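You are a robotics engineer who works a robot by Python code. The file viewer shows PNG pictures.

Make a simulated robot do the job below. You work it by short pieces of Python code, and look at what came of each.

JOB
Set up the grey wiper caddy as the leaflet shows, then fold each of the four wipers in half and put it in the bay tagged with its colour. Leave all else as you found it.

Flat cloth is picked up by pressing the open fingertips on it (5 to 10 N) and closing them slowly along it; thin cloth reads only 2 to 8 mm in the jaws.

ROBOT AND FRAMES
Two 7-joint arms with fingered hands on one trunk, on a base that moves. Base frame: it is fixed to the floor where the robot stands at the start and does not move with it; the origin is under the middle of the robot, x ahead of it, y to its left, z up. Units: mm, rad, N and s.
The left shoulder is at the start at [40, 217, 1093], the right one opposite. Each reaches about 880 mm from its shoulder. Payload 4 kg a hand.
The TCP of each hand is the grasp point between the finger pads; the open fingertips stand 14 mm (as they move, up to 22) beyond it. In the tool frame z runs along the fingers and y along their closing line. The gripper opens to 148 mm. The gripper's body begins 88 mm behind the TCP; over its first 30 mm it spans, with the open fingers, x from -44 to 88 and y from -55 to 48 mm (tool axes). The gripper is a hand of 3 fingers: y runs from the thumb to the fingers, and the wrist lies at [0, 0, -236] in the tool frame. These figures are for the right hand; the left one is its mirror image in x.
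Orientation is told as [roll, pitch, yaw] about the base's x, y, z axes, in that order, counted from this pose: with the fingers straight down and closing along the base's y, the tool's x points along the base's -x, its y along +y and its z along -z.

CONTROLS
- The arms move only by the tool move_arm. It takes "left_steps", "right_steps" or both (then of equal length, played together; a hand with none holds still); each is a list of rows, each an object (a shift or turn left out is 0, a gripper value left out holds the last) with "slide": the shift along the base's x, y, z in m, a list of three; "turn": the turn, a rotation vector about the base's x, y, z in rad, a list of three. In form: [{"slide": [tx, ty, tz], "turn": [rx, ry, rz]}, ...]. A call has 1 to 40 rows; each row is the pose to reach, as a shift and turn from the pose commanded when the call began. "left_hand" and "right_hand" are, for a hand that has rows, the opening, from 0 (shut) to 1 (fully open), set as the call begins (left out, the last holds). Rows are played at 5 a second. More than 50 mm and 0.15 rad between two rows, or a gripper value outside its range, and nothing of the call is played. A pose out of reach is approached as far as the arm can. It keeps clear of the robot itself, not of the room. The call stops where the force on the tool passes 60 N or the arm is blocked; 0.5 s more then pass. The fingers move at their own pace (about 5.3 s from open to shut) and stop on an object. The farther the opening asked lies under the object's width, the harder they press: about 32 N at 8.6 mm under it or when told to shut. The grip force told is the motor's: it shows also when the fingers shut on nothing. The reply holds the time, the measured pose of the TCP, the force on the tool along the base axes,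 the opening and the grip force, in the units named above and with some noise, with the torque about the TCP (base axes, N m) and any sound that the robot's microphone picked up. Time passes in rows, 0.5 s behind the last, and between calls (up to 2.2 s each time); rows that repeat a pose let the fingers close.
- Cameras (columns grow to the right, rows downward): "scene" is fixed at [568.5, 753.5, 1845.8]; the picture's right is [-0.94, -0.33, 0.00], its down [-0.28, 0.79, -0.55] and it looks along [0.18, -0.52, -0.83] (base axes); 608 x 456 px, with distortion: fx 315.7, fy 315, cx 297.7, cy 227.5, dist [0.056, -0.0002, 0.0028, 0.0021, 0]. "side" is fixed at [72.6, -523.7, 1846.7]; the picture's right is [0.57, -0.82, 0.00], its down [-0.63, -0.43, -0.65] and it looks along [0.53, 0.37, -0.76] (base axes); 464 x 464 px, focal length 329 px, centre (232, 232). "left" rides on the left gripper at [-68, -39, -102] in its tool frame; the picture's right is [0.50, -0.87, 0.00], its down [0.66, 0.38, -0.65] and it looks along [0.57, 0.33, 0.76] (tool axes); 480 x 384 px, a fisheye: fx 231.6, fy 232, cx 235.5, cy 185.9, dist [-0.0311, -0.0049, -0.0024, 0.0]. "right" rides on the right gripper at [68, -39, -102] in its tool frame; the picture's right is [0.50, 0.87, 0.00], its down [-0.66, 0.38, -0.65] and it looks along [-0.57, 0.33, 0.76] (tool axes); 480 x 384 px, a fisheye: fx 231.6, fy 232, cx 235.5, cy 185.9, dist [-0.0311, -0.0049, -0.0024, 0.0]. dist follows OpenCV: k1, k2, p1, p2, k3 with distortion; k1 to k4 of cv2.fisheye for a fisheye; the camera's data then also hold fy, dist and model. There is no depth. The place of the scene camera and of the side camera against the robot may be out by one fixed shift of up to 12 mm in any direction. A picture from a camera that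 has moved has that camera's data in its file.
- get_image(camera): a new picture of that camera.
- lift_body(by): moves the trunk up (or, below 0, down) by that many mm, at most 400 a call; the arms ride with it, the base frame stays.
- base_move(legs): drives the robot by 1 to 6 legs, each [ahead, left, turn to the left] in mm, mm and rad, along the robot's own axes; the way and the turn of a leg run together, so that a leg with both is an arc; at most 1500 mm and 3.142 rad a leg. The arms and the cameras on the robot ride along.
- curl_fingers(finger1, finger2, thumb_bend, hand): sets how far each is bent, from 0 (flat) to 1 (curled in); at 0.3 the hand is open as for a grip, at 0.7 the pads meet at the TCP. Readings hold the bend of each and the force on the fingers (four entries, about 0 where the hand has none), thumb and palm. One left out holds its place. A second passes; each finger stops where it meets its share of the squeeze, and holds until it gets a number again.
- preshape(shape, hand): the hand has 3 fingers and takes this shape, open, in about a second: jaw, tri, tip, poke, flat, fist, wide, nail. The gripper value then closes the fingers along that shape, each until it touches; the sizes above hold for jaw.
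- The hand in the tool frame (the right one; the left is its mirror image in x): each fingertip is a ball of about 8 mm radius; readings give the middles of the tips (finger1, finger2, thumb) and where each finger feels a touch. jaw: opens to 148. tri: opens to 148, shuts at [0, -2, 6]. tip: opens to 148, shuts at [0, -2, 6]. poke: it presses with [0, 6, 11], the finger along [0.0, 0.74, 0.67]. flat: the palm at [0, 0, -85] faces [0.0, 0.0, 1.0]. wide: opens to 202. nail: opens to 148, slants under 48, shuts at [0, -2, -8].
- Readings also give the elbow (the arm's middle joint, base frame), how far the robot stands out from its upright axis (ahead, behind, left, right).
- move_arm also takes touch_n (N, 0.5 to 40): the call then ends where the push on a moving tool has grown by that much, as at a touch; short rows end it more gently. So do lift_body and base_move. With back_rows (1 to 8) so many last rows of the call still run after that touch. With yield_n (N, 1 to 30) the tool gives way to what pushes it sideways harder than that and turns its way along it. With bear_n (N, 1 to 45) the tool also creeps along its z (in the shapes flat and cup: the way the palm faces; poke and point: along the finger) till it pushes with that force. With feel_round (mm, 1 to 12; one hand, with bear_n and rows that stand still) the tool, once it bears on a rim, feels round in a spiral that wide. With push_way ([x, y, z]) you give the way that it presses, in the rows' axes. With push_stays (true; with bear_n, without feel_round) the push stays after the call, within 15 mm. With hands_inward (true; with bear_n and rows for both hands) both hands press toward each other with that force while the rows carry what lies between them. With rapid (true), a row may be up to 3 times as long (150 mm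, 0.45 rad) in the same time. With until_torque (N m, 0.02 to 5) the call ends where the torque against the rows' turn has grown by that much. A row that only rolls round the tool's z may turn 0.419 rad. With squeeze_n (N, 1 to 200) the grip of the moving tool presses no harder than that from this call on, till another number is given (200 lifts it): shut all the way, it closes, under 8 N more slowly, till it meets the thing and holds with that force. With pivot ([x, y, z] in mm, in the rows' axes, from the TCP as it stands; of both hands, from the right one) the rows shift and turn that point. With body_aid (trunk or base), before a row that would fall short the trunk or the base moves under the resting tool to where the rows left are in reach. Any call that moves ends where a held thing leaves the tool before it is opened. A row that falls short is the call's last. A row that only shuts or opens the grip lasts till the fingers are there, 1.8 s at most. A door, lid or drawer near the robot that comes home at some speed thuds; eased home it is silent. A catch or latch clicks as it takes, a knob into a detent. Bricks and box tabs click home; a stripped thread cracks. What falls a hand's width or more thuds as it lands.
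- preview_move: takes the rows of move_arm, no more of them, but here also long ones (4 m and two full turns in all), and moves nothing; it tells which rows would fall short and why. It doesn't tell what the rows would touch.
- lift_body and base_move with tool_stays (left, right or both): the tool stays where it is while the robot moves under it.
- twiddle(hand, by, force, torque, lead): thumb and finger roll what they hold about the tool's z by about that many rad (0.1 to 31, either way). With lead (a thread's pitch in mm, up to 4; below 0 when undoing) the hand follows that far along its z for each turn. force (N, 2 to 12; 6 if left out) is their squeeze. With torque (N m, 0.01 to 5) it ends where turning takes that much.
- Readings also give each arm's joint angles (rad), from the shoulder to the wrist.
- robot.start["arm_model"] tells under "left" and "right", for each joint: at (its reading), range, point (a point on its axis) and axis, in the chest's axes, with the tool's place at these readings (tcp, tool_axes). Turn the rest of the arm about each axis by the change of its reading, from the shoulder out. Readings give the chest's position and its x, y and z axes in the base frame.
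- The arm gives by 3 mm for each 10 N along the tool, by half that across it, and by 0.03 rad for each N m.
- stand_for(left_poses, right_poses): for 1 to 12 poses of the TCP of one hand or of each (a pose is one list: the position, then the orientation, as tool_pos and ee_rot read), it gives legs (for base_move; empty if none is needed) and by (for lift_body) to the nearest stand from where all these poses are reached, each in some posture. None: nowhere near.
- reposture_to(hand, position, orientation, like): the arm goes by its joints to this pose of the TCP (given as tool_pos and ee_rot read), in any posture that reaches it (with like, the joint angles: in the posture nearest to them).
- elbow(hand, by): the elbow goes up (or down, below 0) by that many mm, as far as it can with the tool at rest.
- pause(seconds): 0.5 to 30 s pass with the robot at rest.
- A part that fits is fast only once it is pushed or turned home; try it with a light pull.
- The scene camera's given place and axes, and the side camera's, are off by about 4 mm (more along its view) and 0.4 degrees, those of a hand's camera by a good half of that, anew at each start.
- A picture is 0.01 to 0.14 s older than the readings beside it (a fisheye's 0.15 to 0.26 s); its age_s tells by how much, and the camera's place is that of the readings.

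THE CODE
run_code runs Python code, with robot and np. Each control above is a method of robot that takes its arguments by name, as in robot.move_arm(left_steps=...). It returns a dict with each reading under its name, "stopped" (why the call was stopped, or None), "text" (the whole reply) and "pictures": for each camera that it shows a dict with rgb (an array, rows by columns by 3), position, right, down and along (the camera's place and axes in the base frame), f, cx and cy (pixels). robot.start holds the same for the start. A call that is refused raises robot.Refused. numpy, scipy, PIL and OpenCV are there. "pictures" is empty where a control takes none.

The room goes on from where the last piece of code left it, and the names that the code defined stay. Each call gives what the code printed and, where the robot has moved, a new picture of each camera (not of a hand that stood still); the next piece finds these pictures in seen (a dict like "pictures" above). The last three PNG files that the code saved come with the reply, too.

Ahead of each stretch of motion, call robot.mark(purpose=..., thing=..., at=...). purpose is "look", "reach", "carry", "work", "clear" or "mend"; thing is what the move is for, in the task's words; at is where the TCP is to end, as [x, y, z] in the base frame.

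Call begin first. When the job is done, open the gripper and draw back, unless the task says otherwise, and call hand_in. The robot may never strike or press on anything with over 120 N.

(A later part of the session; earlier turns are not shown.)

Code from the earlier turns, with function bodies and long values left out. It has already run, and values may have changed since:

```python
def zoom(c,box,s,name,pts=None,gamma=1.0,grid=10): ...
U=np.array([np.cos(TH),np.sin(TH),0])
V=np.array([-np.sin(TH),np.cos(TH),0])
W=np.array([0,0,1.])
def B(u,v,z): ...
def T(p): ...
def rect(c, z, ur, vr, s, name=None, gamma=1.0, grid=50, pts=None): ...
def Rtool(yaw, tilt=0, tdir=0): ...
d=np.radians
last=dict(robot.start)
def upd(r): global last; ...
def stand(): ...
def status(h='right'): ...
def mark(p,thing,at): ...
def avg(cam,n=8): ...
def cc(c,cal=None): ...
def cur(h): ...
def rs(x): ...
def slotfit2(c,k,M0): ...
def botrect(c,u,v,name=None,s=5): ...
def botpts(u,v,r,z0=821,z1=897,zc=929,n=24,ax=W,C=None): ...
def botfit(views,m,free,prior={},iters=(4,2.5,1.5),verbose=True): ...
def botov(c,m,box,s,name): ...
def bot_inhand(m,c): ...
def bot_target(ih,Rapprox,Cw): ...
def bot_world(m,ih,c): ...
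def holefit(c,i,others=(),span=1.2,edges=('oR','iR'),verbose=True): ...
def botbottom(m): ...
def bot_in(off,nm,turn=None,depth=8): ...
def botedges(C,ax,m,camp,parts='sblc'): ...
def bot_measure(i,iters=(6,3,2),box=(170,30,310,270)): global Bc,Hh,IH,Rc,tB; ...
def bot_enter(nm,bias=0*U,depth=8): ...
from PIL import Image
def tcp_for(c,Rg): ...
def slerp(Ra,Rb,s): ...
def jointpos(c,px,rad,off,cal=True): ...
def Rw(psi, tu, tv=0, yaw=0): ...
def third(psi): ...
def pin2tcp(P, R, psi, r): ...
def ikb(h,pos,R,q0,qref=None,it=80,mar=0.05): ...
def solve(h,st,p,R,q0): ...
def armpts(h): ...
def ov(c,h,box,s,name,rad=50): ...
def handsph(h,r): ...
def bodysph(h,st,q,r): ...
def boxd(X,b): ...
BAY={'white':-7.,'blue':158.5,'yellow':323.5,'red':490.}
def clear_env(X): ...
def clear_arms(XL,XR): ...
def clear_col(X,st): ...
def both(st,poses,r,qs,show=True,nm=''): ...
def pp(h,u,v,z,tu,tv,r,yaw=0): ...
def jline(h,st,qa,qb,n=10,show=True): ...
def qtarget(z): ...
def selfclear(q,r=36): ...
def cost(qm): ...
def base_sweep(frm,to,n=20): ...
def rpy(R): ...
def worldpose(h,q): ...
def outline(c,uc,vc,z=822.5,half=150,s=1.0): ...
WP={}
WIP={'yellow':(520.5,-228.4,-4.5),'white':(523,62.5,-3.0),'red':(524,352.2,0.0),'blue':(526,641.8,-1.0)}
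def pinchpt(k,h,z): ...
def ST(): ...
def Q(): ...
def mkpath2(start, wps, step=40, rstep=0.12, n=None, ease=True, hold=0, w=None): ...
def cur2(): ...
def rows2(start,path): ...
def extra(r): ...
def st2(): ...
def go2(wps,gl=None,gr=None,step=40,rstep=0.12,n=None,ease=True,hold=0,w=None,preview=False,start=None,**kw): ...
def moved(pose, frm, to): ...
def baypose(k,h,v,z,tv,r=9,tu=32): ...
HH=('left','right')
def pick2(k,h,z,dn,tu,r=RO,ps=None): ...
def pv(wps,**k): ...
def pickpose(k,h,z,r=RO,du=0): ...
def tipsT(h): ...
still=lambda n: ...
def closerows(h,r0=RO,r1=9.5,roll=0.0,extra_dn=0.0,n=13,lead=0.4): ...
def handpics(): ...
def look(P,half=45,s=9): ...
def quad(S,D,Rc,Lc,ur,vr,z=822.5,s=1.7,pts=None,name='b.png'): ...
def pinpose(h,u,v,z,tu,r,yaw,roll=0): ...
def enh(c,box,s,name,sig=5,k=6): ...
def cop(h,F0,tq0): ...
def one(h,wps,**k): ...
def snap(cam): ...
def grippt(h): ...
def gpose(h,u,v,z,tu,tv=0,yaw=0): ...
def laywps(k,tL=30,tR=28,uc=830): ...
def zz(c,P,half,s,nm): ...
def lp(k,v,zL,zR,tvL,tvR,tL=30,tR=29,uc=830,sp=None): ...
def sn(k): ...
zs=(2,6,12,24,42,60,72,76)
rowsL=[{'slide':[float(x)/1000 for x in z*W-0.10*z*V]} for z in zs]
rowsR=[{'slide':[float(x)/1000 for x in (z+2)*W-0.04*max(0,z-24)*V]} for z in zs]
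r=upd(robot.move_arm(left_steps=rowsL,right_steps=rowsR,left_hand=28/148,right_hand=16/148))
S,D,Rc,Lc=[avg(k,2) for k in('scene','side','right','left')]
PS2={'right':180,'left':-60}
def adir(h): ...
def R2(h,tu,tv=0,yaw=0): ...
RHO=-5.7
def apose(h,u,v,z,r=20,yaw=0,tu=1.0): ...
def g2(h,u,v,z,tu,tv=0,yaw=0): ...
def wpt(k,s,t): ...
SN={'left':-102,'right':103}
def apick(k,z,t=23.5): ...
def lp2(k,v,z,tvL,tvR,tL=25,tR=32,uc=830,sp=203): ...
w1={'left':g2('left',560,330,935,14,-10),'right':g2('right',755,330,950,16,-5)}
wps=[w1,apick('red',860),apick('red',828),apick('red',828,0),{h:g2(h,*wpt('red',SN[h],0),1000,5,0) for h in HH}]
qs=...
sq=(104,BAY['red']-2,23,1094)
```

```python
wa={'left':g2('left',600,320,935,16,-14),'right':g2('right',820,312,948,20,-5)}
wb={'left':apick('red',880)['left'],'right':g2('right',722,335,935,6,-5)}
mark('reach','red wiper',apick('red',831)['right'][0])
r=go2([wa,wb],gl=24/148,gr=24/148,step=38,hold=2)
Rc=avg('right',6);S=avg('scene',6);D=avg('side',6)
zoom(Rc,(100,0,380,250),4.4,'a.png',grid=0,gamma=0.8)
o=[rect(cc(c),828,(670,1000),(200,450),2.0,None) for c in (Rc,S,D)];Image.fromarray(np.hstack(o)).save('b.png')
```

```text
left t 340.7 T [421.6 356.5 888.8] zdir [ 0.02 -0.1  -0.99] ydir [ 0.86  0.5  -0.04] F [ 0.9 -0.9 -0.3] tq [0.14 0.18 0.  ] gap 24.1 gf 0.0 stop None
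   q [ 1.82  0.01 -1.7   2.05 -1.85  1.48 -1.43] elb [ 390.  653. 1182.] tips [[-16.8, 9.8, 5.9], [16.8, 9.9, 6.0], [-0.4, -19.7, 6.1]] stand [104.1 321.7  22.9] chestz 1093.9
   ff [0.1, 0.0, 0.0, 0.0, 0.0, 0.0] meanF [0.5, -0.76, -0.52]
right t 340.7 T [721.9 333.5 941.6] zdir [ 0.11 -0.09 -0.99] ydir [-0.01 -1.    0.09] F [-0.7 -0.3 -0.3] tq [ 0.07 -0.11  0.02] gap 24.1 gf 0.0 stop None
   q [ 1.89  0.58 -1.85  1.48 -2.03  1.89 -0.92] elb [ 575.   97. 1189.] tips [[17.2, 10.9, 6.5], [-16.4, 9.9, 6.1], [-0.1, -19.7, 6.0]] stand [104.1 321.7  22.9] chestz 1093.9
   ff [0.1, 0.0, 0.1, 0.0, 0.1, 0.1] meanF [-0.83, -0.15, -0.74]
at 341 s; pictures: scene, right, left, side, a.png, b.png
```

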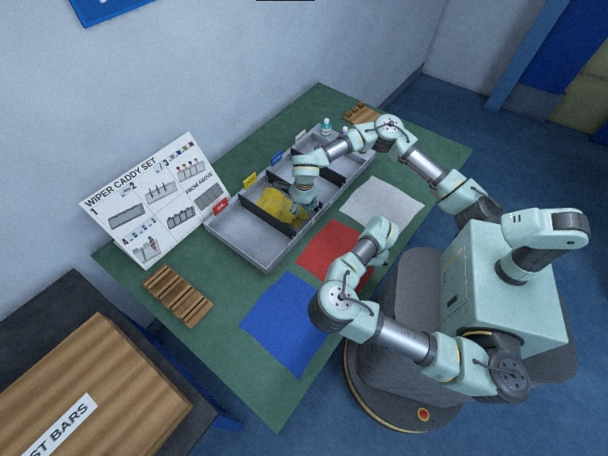

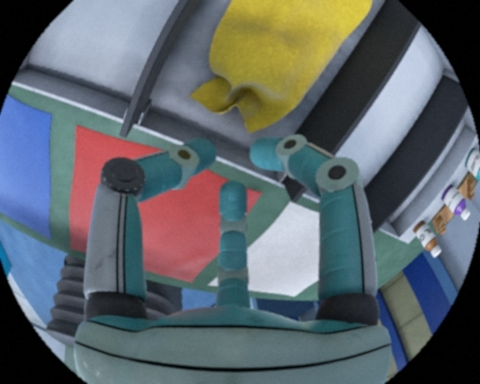

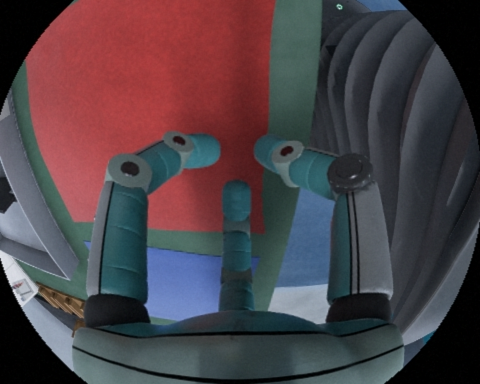

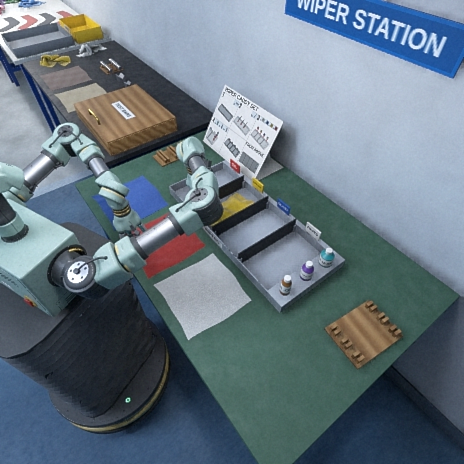

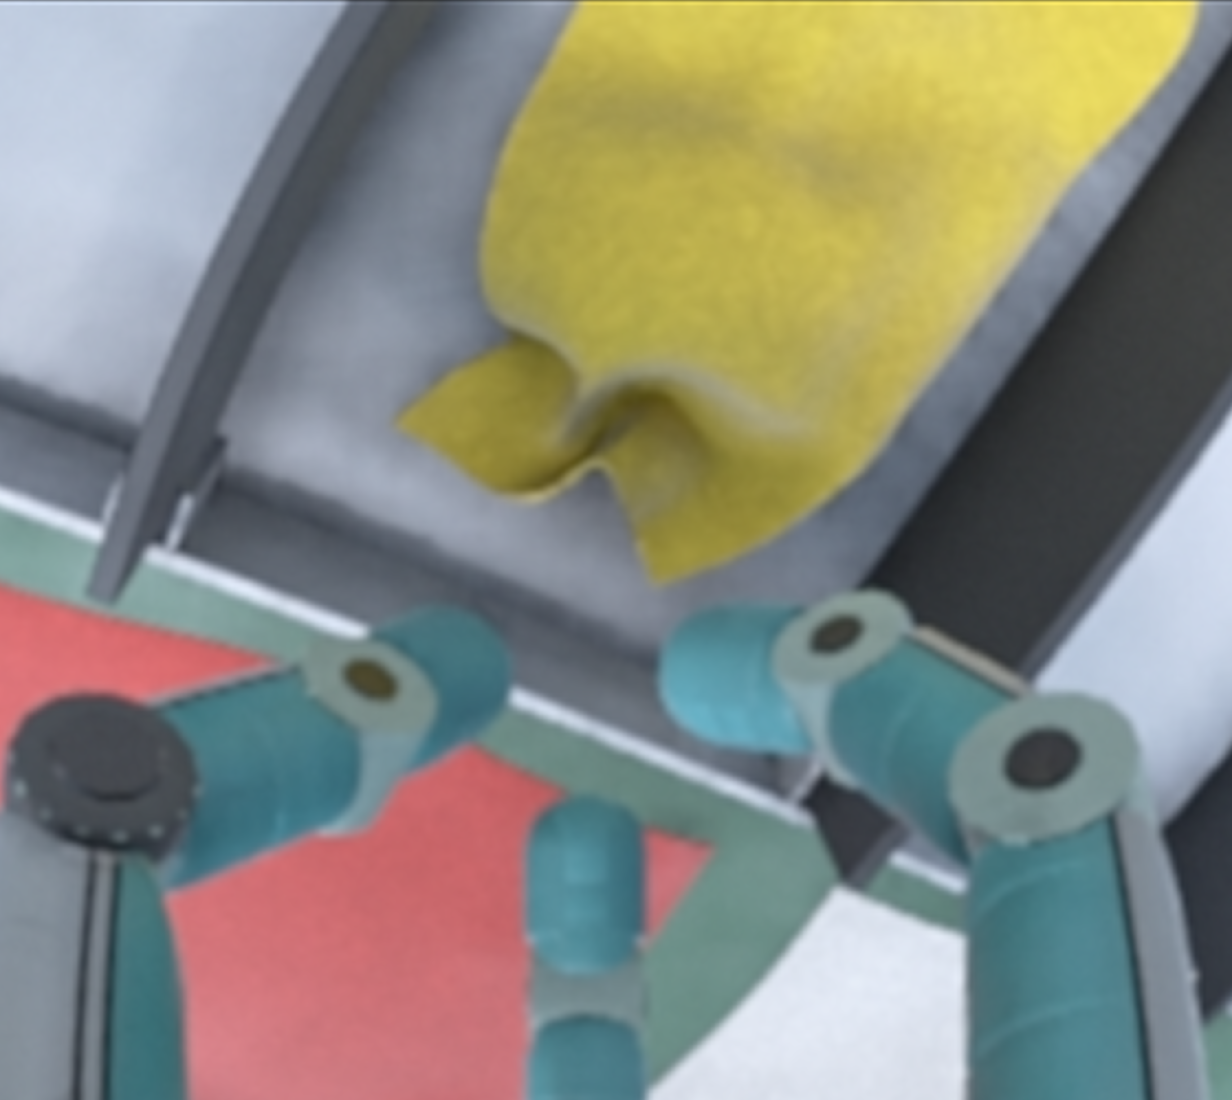

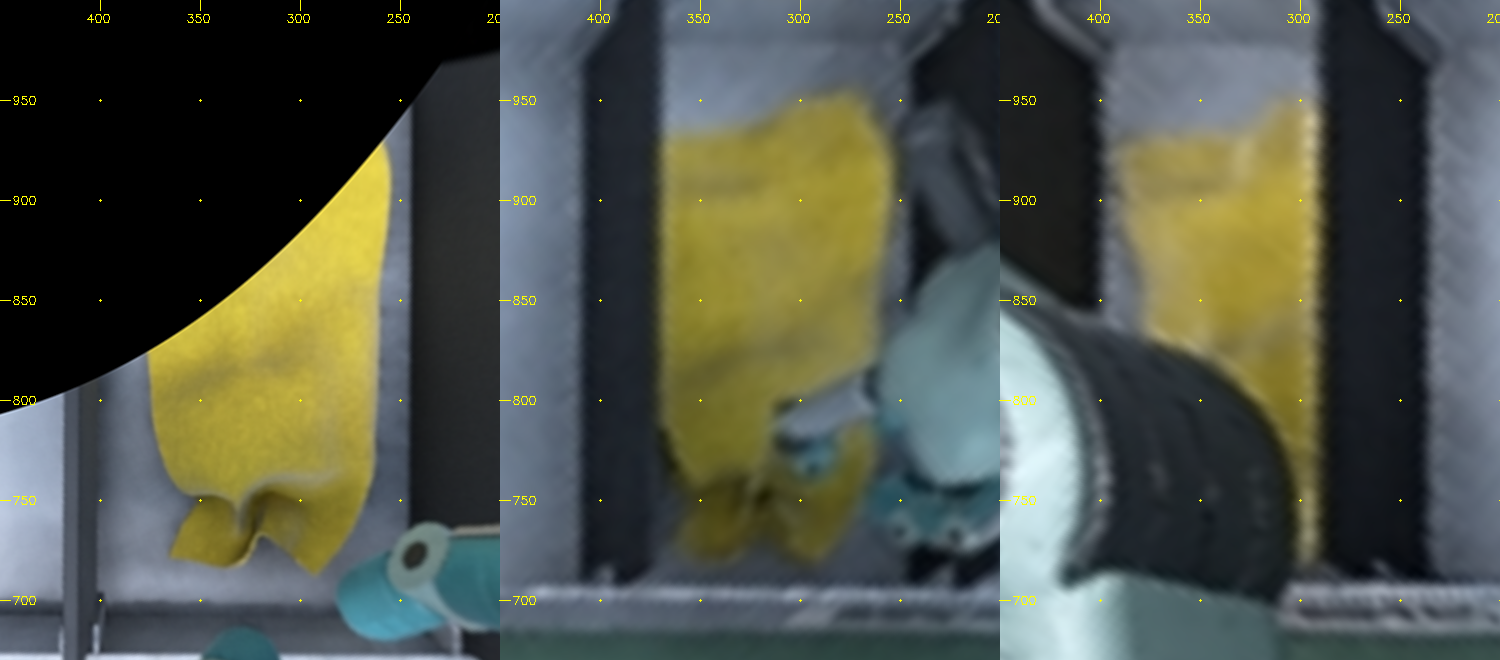

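```python
Lc=avg('left',3)
rect(cc(Lc),822.5,(370,680),(200,500),2.5,'a.png',pts=list(WP['red','S'][2])+[wpt('red',SN[h],23.5) for h in HH])
wa={'left':apick('red',868)['left'],'right':(apick('red',915)['right'][0]+22*U,apick('red',915)['right'][1])}
wb=apick('red',858);wc=apick('red',834)
s0=cur2();path=mkpath2(s0,[wa,wb,wc],step=26);qs=Q()
for i in range(len(path['right'])):
    q,e,sw,P=solve('right',ST(),*path['right'][i],qs['right']);print(clear_env(bodysph('right',ST(),q,20)[0]),end=' ')
r=go2([wa,wb,wc],step=26,hold=2,start=s0)
F0={h:np.array(last[h+'_contact_force']) for h in HH};TQ0={h:np.array(last[h+'_wrist_torque']) for h in HH}
for h in HH: print(h,tipsT(h).tolist())
```

```text
('div2', np.float64(52.4)) ('div2', np.float64(45.4)) ('div2', np.float64(41.2)) ('div2', np.float64(43.7)) ('front', np.float64(41.7)) ('front', np.float64(31.9)) ('front', np.float64(20.9)) ('front', np.float64(13.6)) ('front', np.float64(9.6)) left t 343.1 T [421.3 355.9 842.6] zdir [ 0.02 -0.1  -0.99] ydir [ 0.86  0.5  -0.03] F [ 0.5 -0.7 -1.1] tq [0.07 0.11 0.01] gap 24.1 gf 0.0 stop None
   q [ 1.74 -0.01 -1.79  2.05 -1.95  1.42 -1.38] elb [ 398.  650. 1151.] tips [[-16.8, 9.8, 5.9], [16.8, 9.9, 6.0], [-0.4, -19.7, 6.1]] stand [104.1 321.7  22.9] chestz 1093.9
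   ff [0.1, 0.0, 0.0, 0.0, 0.0, 0.0] meanF [0.15, -0.74, -1.13]
right t 343.1 T [627.2 356.7 842.1] zdir [ 0.02 -0.1  -0.99] ydir [ 0.   -0.99  0.1 ] F [ 0.  -0.4 -0.7] tq [ 0.04  0.01 -0.01] gap 24.1 gf 0.0 stop None
   q [ 1.7   0.58 -1.81  1.76 -2.08  1.79 -0.56] elb [ 586.  103. 1129.] tips [[17.2, 10.9, 6.5], [-16.4, 9.9, 6.1], [-0.1, -19.7, 6.0]] stand [104.1 321.7  22.9] chestz 1093.9
   ff [0.1, 0.0, 0.1, 0.0, 0.1, 0.0] meanF [-0.64, -0.29, -0.93]
left [[438.3, 345.8, 838.0], [421.6, 374.7, 834.7], [404.6, 345.0, 837.2]]
right [[644.5, 345.3, 836.9], [610.9, 346.2, 836.7], [627.2, 375.7, 834.2]]
at 343 s; pictures: scene, right, left, side, a.png
```

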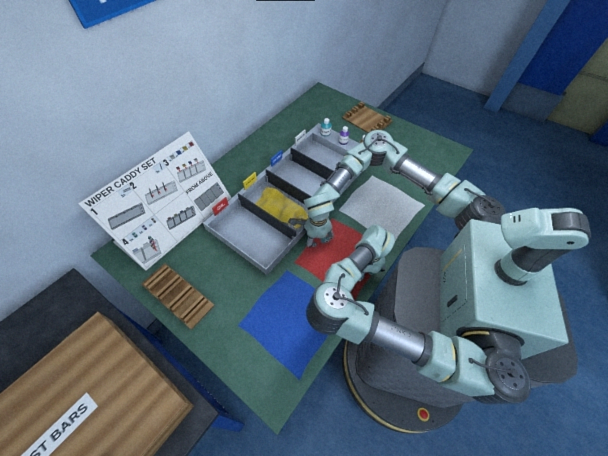

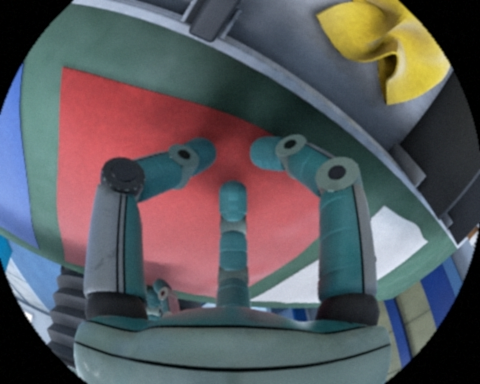

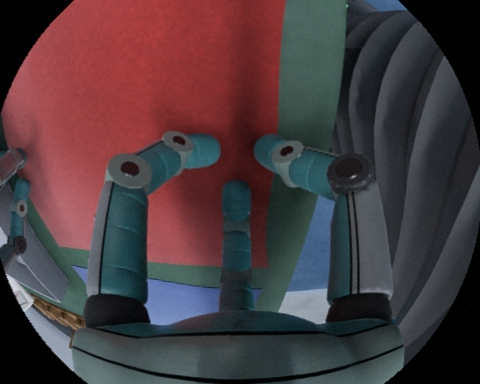

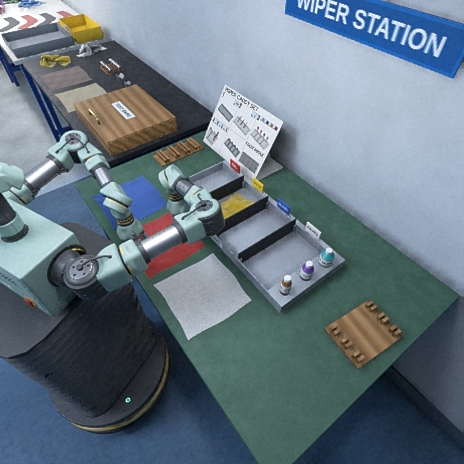

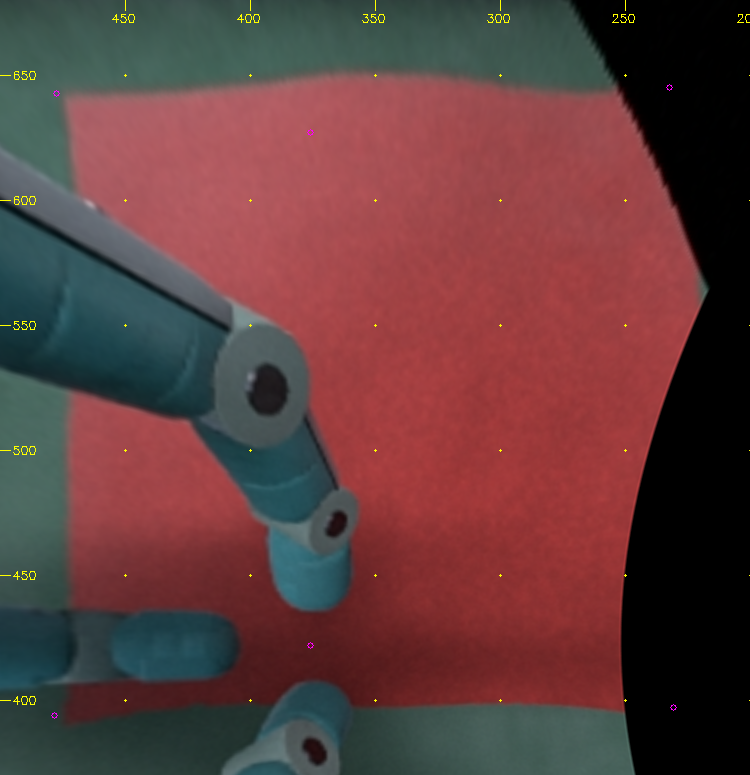

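```python
import inspect
print(PS2, SN, WIP, BAY)
print(stand())
print(F0,TQ0)
for h in HH:
    print(h, tipsT(h))
print(last.keys())
```

```text
{'right': 180, 'left': -60} {'left': -102, 'right': 103} {'yellow': (520.0, -229.2, -4.5), 'white': (523, 62.5, -3.0), 'red': (524, 352.2, 0.0), 'blue': (526, 641.8, -1.0)} {'white': -7.0, 'blue': 158.5, 'yellow': 323.5, 'red': 490.0}
[104.08 321.7   22.87]
{'left': array([ 0.3, -0.8, -1.1]), 'right': array([-0.1, -0.4, -0.7])} {'left': array([0.1 , 0.08, 0.01]), 'right': array([ 0.04,  0.  , -0.01])}
left [[438.3 345.8 838. ]
 [421.6 374.7 834.7]
 [404.6 345.  837.2]]
right [[644.5 345.3 836.9]
 [610.9 346.2 836.7]
 [627.2 375.7 834.2]]
dict_keys(['stopped', 'text', 'clock', 'left_tool_pos', 'left_ee_rot', 'left_contact_force', 'left_wrist_torque', 'left_finger_gap', 'left_finger_force', 'left_shape', 'left_bend', 'left_finger forces', 'left_fingertips', 'left_joint angles', 'left_elbow', 'right_tool_pos', 'right_ee_rot', 'right_contact_force', 'right_wrist_torque', 'right_finger_gap', 'right_finger_force', 'right_shape', 'right_bend', 'right_finger forces', 'right_fingertips', 'right_joint angles', 'right_elbow', 'trunk travel left (down, up)', 'robot x, y, heading', 'stands out', 'chest position', 'chest axes', 'pictures', 'arm_model', "right joints allow a turn about the tool's z of", 'left_mean force', 'right_mean force', 'right_touch', 'stopped in row 12 (right hand)', 'stopped in row 7 (right hand)', 'stopped in row 8 (right hand)', 'stopped in row 9 (right hand)', 'stopped in row 11 (right hand)', "left joints allow a turn about the tool's z of", 'left_touch', 'stopped in row 10 (left hand)', 'stopped in row 2 (left hand)'])
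at 343 s; pictures: none, as the robot has not moved
```

```python
import dis
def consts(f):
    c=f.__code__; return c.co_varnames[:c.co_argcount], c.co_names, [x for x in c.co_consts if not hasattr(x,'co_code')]
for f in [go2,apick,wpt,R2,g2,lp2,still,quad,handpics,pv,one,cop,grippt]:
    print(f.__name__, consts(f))
S=avg('scene',2); D=avg('side',2); Rc=avg('right',1); Lc=avg('left',1)
quad(S,D,Rc,Lc,(370,680),(200,500))
```

```text
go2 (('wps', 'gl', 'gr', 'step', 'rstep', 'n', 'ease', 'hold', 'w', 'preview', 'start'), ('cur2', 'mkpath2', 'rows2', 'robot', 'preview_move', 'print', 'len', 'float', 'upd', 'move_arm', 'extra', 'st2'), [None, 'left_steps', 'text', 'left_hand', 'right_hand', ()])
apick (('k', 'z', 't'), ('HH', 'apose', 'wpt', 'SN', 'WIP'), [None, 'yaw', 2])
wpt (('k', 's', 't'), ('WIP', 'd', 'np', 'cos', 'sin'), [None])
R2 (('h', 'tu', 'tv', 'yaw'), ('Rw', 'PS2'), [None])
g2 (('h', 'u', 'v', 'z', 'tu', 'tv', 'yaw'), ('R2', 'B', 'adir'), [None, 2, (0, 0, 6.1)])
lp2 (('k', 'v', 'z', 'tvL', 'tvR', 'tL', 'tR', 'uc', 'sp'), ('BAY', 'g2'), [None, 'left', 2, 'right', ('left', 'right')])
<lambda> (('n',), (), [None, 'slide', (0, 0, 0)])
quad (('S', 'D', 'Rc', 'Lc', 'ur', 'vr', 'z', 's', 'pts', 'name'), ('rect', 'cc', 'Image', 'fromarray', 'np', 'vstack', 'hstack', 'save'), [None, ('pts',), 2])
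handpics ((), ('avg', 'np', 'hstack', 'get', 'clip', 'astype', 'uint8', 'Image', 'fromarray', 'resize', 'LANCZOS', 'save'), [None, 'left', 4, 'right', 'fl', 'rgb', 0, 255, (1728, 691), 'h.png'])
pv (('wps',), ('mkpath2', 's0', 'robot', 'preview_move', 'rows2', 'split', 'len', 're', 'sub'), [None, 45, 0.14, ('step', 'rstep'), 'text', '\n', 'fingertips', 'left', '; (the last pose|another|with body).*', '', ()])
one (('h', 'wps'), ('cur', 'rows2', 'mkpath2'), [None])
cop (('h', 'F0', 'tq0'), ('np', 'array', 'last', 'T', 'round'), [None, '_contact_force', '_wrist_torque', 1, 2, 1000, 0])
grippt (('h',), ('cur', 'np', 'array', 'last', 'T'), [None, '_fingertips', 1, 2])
at 343 s; pictures: b.png
```

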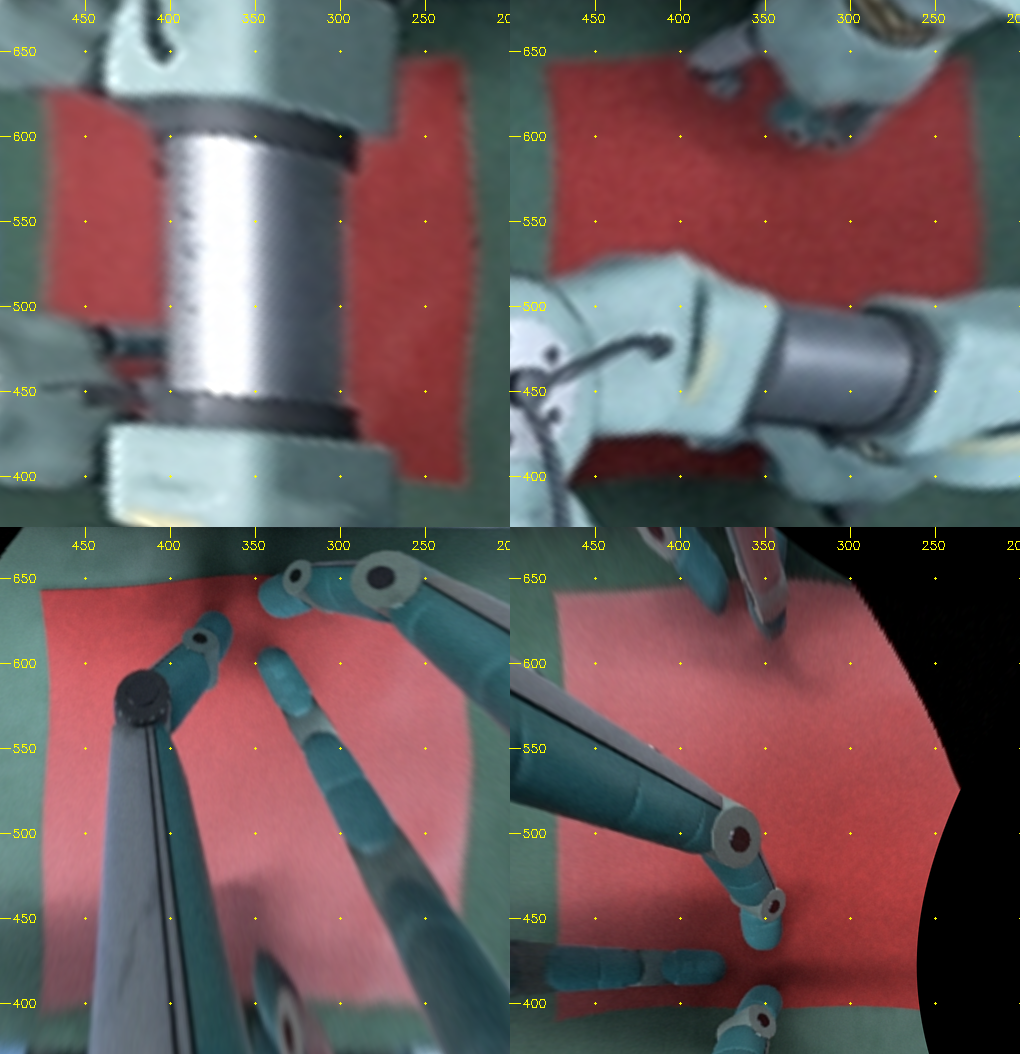

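```python
mark('work','red wiper (pinch up its middle line)',cur('right')[0]-22*V+np.array([0,0,-4]))
rows=[{'slide':[0,0,0]}]*3+[{'slide':list(-V*s/1000)} for s in (3,8,13,18,22)]
r=robot.move_arm(left_steps=rows,right_steps=rows,bear_n=4.5,push_way=[0,0,-1])
upd(r); extra(r); st2()
for h in HH: print(h,tipsT(h),cop(h,F0[h],TQ0[h]))
```

```text
left t 345.4 T [421.7 334.7 837.7] zdir [ 0.01 -0.1  -0.99] ydir [ 0.87  0.5  -0.04] F [ 1.3  0.1 -0.4] tq [ 0.06  0.18 -0.01] gap 22.6 gf 0.0 stop None
   q [ 1.73 -0.07 -1.79  2.   -1.95  1.42 -1.37] elb [ 405.  627. 1147.] tips [[-16.8, 9.8, 5.9], [13.9, 7.2, 4.4], [-0.4, -19.7, 6.1]] stand [104.1 321.6  22.9] chestz 1093.8
   ff [0.0, 0.0, 0.1, 0.0, 0.0, 0.0] meanF [0.15, -0.74, -1.13]
right t 345.4 T [627.1 336.2 837.7] zdir [ 0.02 -0.09 -0.99] ydir [ 0.  -1.   0.1] F [-1.4  3.3  5. ] tq [ 0.15 -0.15  0.02] gap 22.2 gf 0.0 stop None
   q [ 1.7   0.63 -1.82  1.81 -2.09  1.77 -0.56] elb [ 583.   83. 1126.] tips [[17.2, 10.9, 6.5], [-16.4, 9.9, 6.1], [0.3, -18.6, 6.2]] stand [104.1 321.6  22.9] chestz 1093.8
   ff [0.0, 0.1, 0.1, 0.0, 0.0, 0.0] meanF [-0.64, -0.29, -0.93]
left [[438.6 324.4 833. ]
 [421.1 349.8 831.8]
 [404.9 324.  832.4]] (array([-99.4, -18. ]), np.float64(0.7))
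right [[644.4 324.8 832.5]
 [610.8 325.7 832.3]
 [627.4 354.2 829.7]] (array([28.9, 18.8]), np.float64(5.7))
at 345 s; pictures: scene, right, left, side
```

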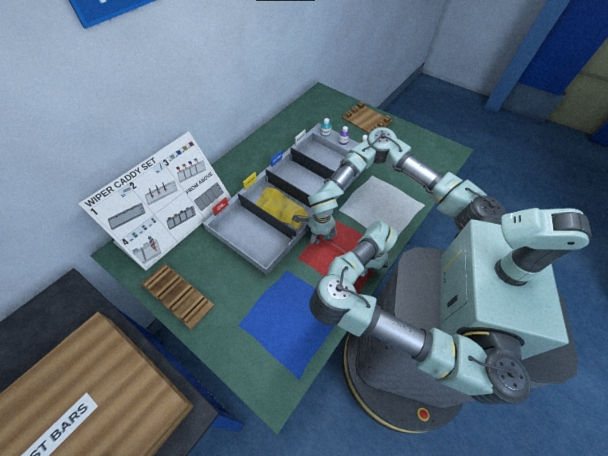

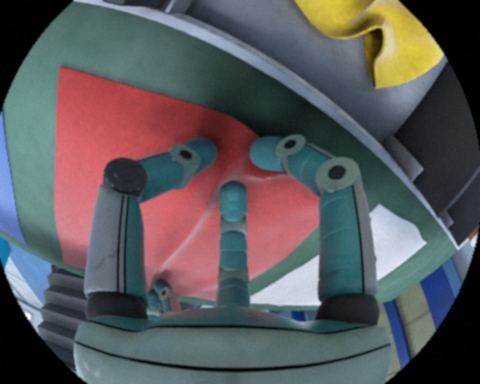

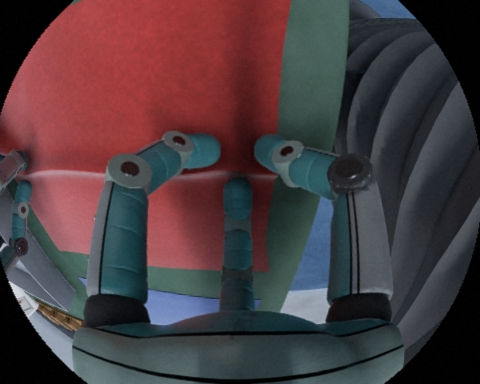

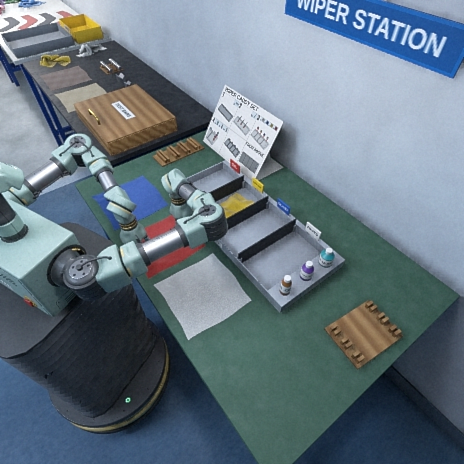

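```python
print(last['text'][:1500])
S=sn('scene'); D=sn('side'); Rc=sn('right'); Lc=sn('left')
quad(S,D,Rc,Lc,(370,680),(200,500))
from PIL import Image
a=seen['left']['rgb'][90:260,130:340]; b=seen['right']['rgb'][90:260,130:340]
Image.fromarray(np.hstack([a,b])).resize((1680,680),Image.LANCZOS).save('h.png')
```

```text
clock: 345.4
left_tool_pos: [506.3, 186.2, 836.6]
left_ee_rot: [-0.037, -0.089, -1.37]
left_contact_force: [1.3, -0.3, -0.4]
left_wrist_torque: [0.11, 0.15, -0.01]
left_finger_gap: 22.6
left_finger_force: 0.0
left_shape: jaw
left_bend: [0.64, 0.66, 0.64]
left_finger forces: [0.0, 0.0, 0.1, 0.0, 0.0, 0.0]
left_fingertips: [[-16.8, 9.8, 5.9], [13.9, 7.2, 4.4], [-0.4, -19.7, 6.1]]
left_joint angles: [1.733, -0.072, -1.787, 2.005, -1.95, 1.424, -1.372]
left_elbow: [582.0, 467.0, 1147.0]
right_tool_pos: [699.6, 120.6, 837.8]
right_ee_rot: [0.092, 0.018, 2.826]
right_contact_force: [-0.3, 3.6, 5.0]
right_wrist_torque: [0.09, -0.19, 0.02]
right_finger_gap: 22.2
right_finger_force: 0.0
right_shape: jaw
right_bend: [0.63, 0.64, 0.64]
right_finger forces: [0.0, 0.1, 0.1, 0.0, 0.0, 0.0]
right_fingertips: [[17.2, 10.9, 6.5], [-16.4, 9.9, 6.1], [0.3, -18.6, 6.2]]
right_joint angles: [1.696, 0.634, -1.819, 1.808, -2.086, 1.773, -0.562]
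right_elbow: [580.0, -105.0, 1126.0]
left joints allow a turn about the tool's z of: [1.571, -5.061]
right joints allow a turn about the tool's z of: [4.014, -2.443]
trunk travel left (down, up): [-264.0, 242.0]
robot x, y, heading: [200.3, 272.3, 0.078]
stands out: [600.0, 280.0, 280.0, 480.0]
chest position: [203.0, 274.1, 1093.8]
chest axes: [[0.9967, 0.0813, -0.0043], [-0.0813, 0.9967, 0.0005], [0.0043, -0.0001, 1.0]]
at 345 s; pictures: b.png, h.png
```

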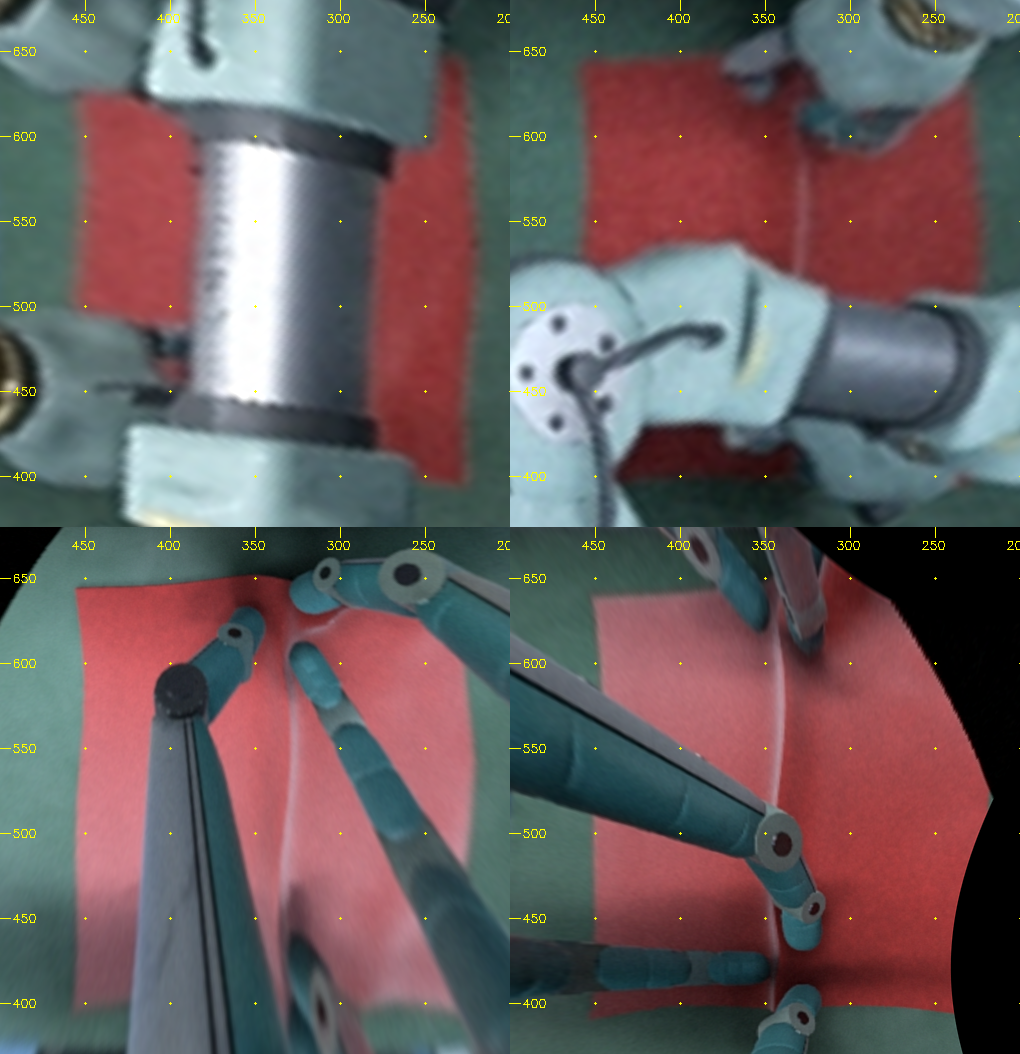

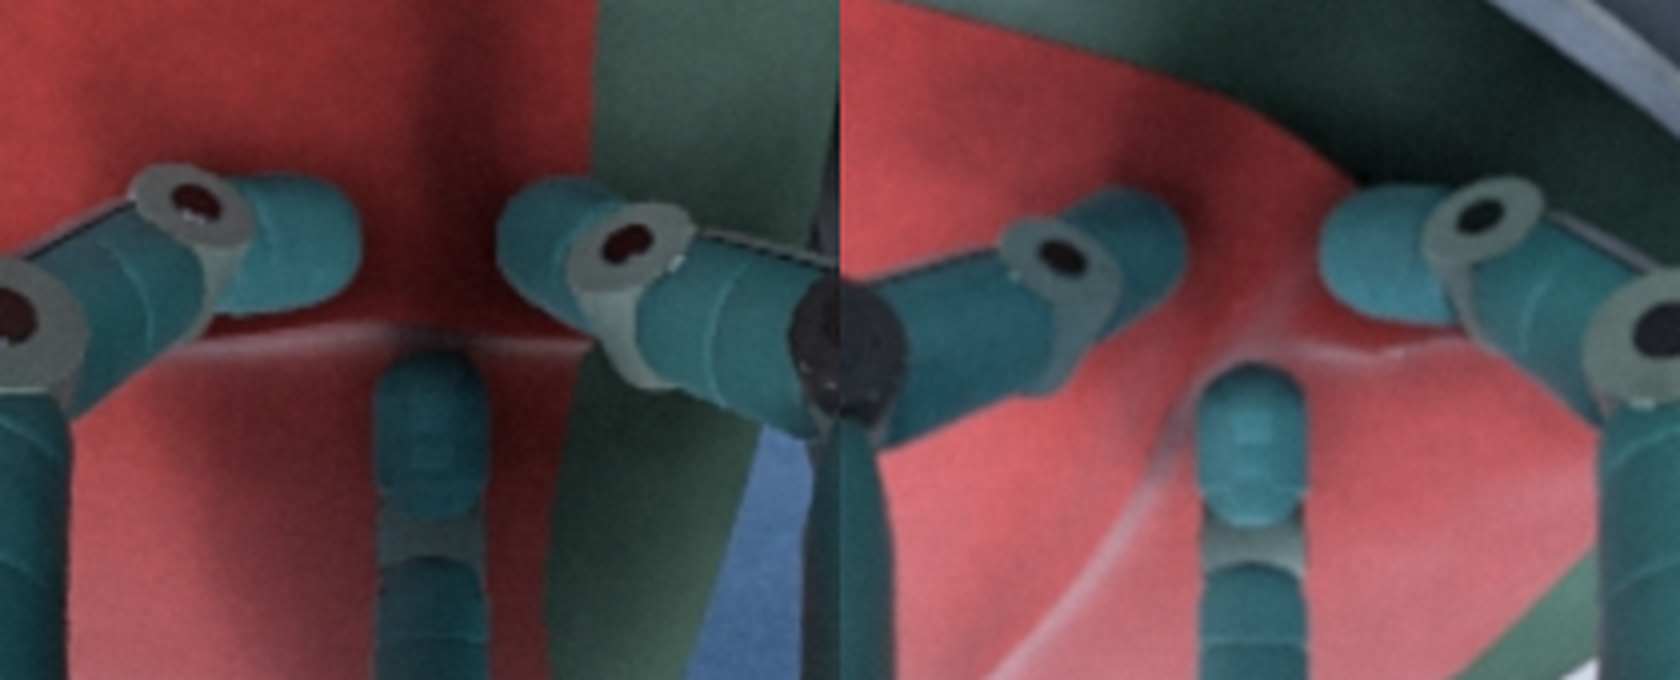

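```python
r=robot.move_arm(left_steps=still(3),bear_n=4,push_way=[0,0,-1]); upd(r); status('left'); print(tipsT('left'),cop('left',F0['left'],TQ0['left']))
for h in ('right','left'):
    r=robot.curl_fingers(finger1=0.705,finger2=0.705,thumb_bend=0.715,hand=h); upd(r)
st2()
for h in HH: print(h,tipsT(h),cop(h,F0[h],TQ0[h]),last[h+'_bend'],last[h+'_finger forces'])
```

```text
left t 346.7 T [421.4 334.1 836.9] zdir [ 0.01 -0.1  -0.99] ydir [ 0.87  0.49 -0.04] F [-1.1 -1.6  5.8] tq [ 0.15 -0.    0.  ] gap 24.1 gf 0.1 stop None
   q [ 1.73 -0.07 -1.79  2.   -1.95  1.42 -1.37] elb [ 406.  628. 1145.] tips [[-16.8, 9.8, 5.9], [13.8, 9.0, 4.1], [-0.4, -19.7, 6.1]] stand [104.1 321.7  22.9] chestz 1093.9
[[438.3 323.9 832.2]
 [422.4 350.  831.2]
 [404.6 323.4 831.6]] (array([16. , 11.4]), np.float64(6.9))
left t 349.0 T [421.9 336.4 838.5] zdir [ 0.02 -0.1  -0.99] ydir [ 0.87  0.5  -0.03] F [0.4 3.9 9.7] tq [ 0.22 -0.01  0.  ] gap 1.5 gf 0.0 stop None
   q [ 1.74 -0.07 -1.79  2.   -1.95  1.43 -1.37] elb [ 404.  629. 1148.] tips [[-10.7, 5.0, 6.3], [10.0, 6.2, 5.9], [-0.4, -7.4, 4.9]] stand [104.  321.8  22.9] chestz 1093.9
   ff [0.0, 0.1, 0.1, 0.0, 0.0, 0.1] meanF [0.24, 2.09, 9.9]
right t 349.0 T [626.6 335.1 836.9] zdir [ 0.01 -0.1  -0.99] ydir [ 0.   -0.99  0.1 ] F [-1.5  0.   2.8] tq [ 0.05 -0.06 -0.01] gap 0.4 gf 0.0 stop None
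   q [ 1.7   0.63 -1.82  1.8  -2.09  1.78 -0.56] elb [ 584.   84. 1126.] tips [[7.3, 4.7, 5.9], [-9.7, 5.5, 6.6], [0.1, -9.5, 6.1]] stand [104.  321.8  22.9] chestz 1093.9
   ff [0.1, 0.1, 0.0, 0.0, 0.0, 0.1] meanF [-1.37, 0.43, 2.91]
left [[431.6 329.1 833.1]
 [422.3 347.5 831.6]
 [415.7 331.9 834. ]] (array([10.8, 14.3]), np.float64(10.8)) [0.67, 0.67, 0.7] [0.0, 0.1, 0.1, 0.0, 0.0, 0.1]
right [[634.  329.8 831.6]
 [617.  328.9 830.8]
 [626.8 343.9 829.9]] (array([19.9,  3.6]), np.float64(3.5)) [0.7, 0.68, 0.7] [0.1, 0.1, 0.0, 0.0, 0.0, 0.1]
at 349 s; pictures: scene, right, left, side
```

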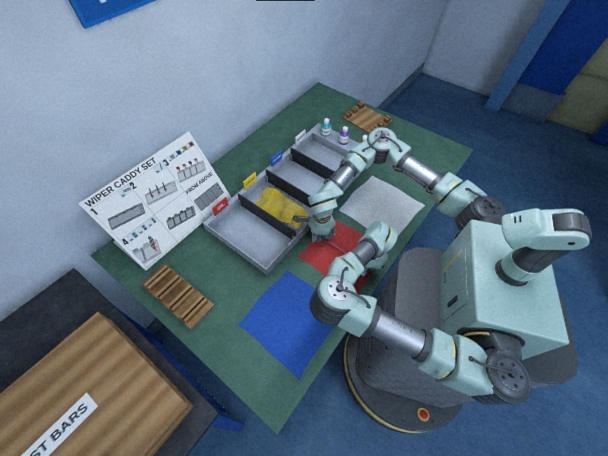

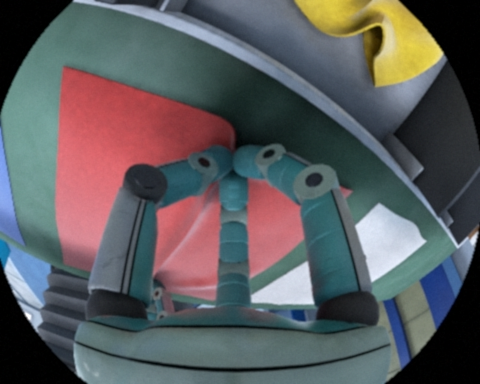

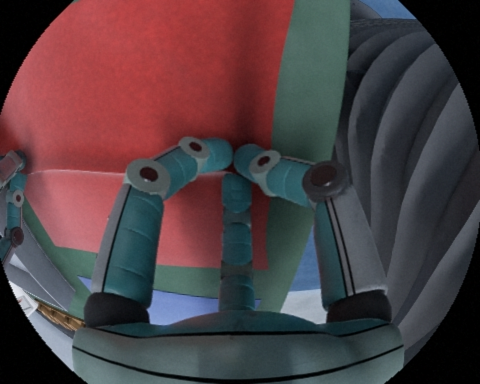

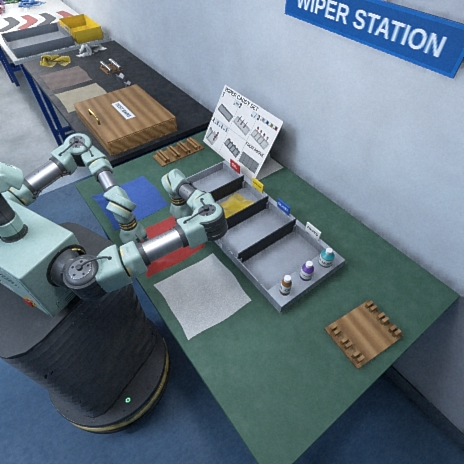

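```python
def zoomhands():
    a=seen['left']['rgb'][100:240,150:320]; b=seen['right']['rgb'][100:240,150:320]
    Image.fromarray(np.hstack([a,b])).resize((1700,700),Image.LANCZOS).save('h.png')
S=sn('scene'); D=sn('side'); Rc=sn('right'); Lc=sn('left')
quad(S,D,Rc,Lc,(370,680),(200,500)); zoomhands()
```

```text
at 349 s; pictures: b.png, h.png
```

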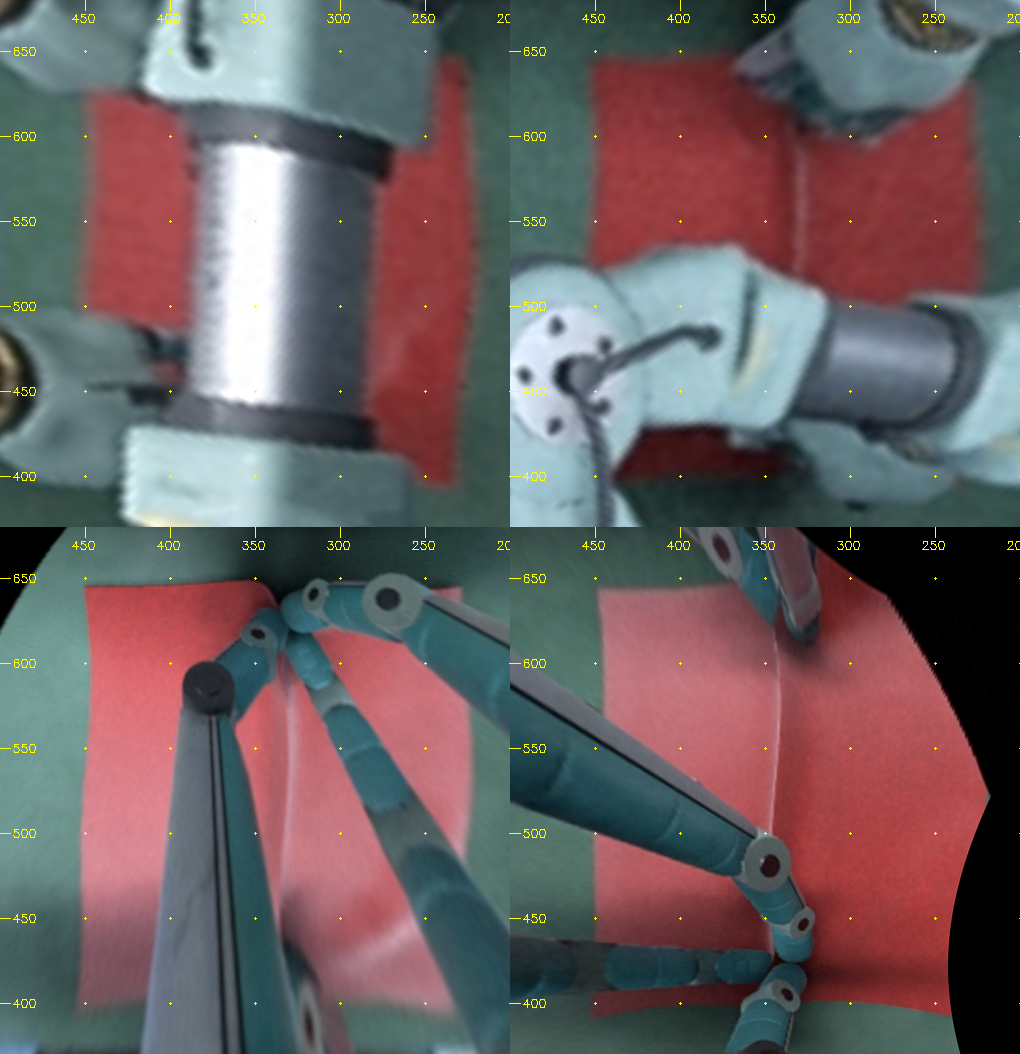

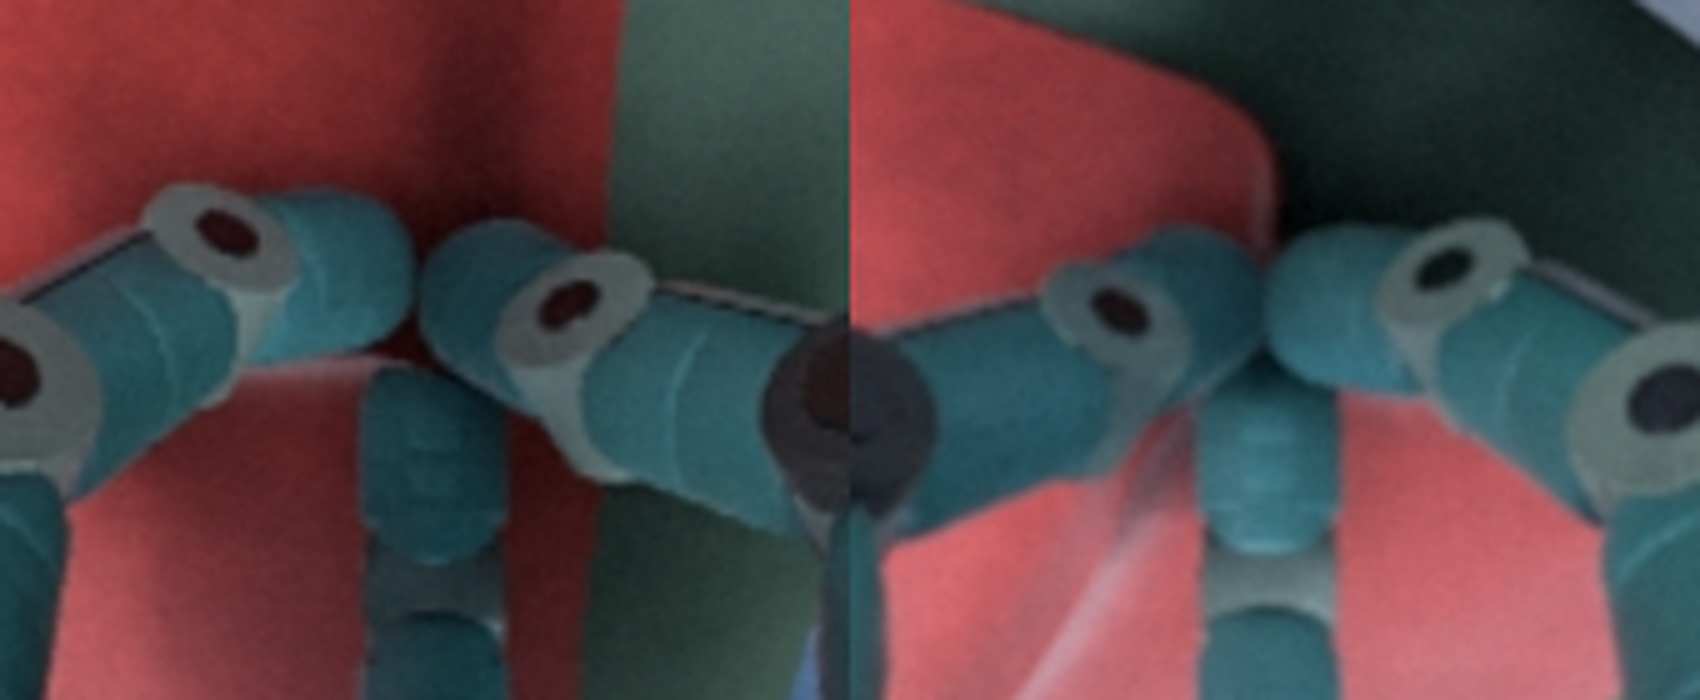

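```python
mark('carry','red wiper',cur('right')[0]+np.array([0,0,40]))
rows=[{'slide':[0,0,z/1000]} for z in (1.5,3,5,8,13,21,30,40)]
r=robot.move_arm(left_steps=rows,right_steps=rows); upd(r); st2()
for h in HH: print(h,tipsT(h),last[h+'_bend'],last[h+'_finger forces'])
```

```text
left t 351.3 T [421.7 334.4 874.8] zdir [ 0.01 -0.1  -0.99] ydir [ 0.87  0.5  -0.04] F [ 0.1 -0.5 -1.1] tq [ 0.07 -0.04 -0.01] gap 0.0 gf 0.1 stop None
   q [ 1.8  -0.06 -1.72  2.01 -1.87  1.46 -1.41] elb [ 399.  631. 1172.] tips [[-8.2, 4.1, 7.3], [10.0, 5.9, 7.5], [0.0, -7.0, 6.1]] stand [104.1 321.7  22.9] chestz 1093.9
   ff [0.0, 0.0, 0.1, 0.0, 0.0, 0.1] meanF [0.24, 2.09, 9.9]
right t 351.3 T [627.8 334.3 875. ] zdir [ 0.01 -0.1  -0.99] ydir [ 0.   -0.99  0.1 ] F [-1.  -1.5 -0.7] tq [ 0.23 -0.09  0.  ] gap 0.0 gf 0.1 stop None
   q [ 1.77  0.64 -1.81  1.81 -2.04  1.84 -0.61] elb [ 581.   82. 1151.] tips [[7.3, 4.7, 5.9], [-9.5, 6.4, 7.5], [0.1, -7.5, 6.3]] stand [104.1 321.7  22.9] chestz 1093.9
   ff [0.1, 0.0, 0.1, 0.0, 0.0, 0.0] meanF [-1.37, 0.43, 2.91]
left [[429.4 328.6 868.1]
 [421.9 345.2 866.1]
 [415.7 330.3 869. ]] [0.69, 0.67, 0.7] [0.0, 0.0, 0.1, 0.0, 0.0, 0.1]
right [[635.2 329.1 869.7]
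 [618.4 327.2 868. ]
 [628.  341.1 867.9]] [0.7, 0.68, 0.7] [0.1, 0.0, 0.1, 0.0, 0.0, 0.0]
at 351 s; pictures: scene, right, left, side
```

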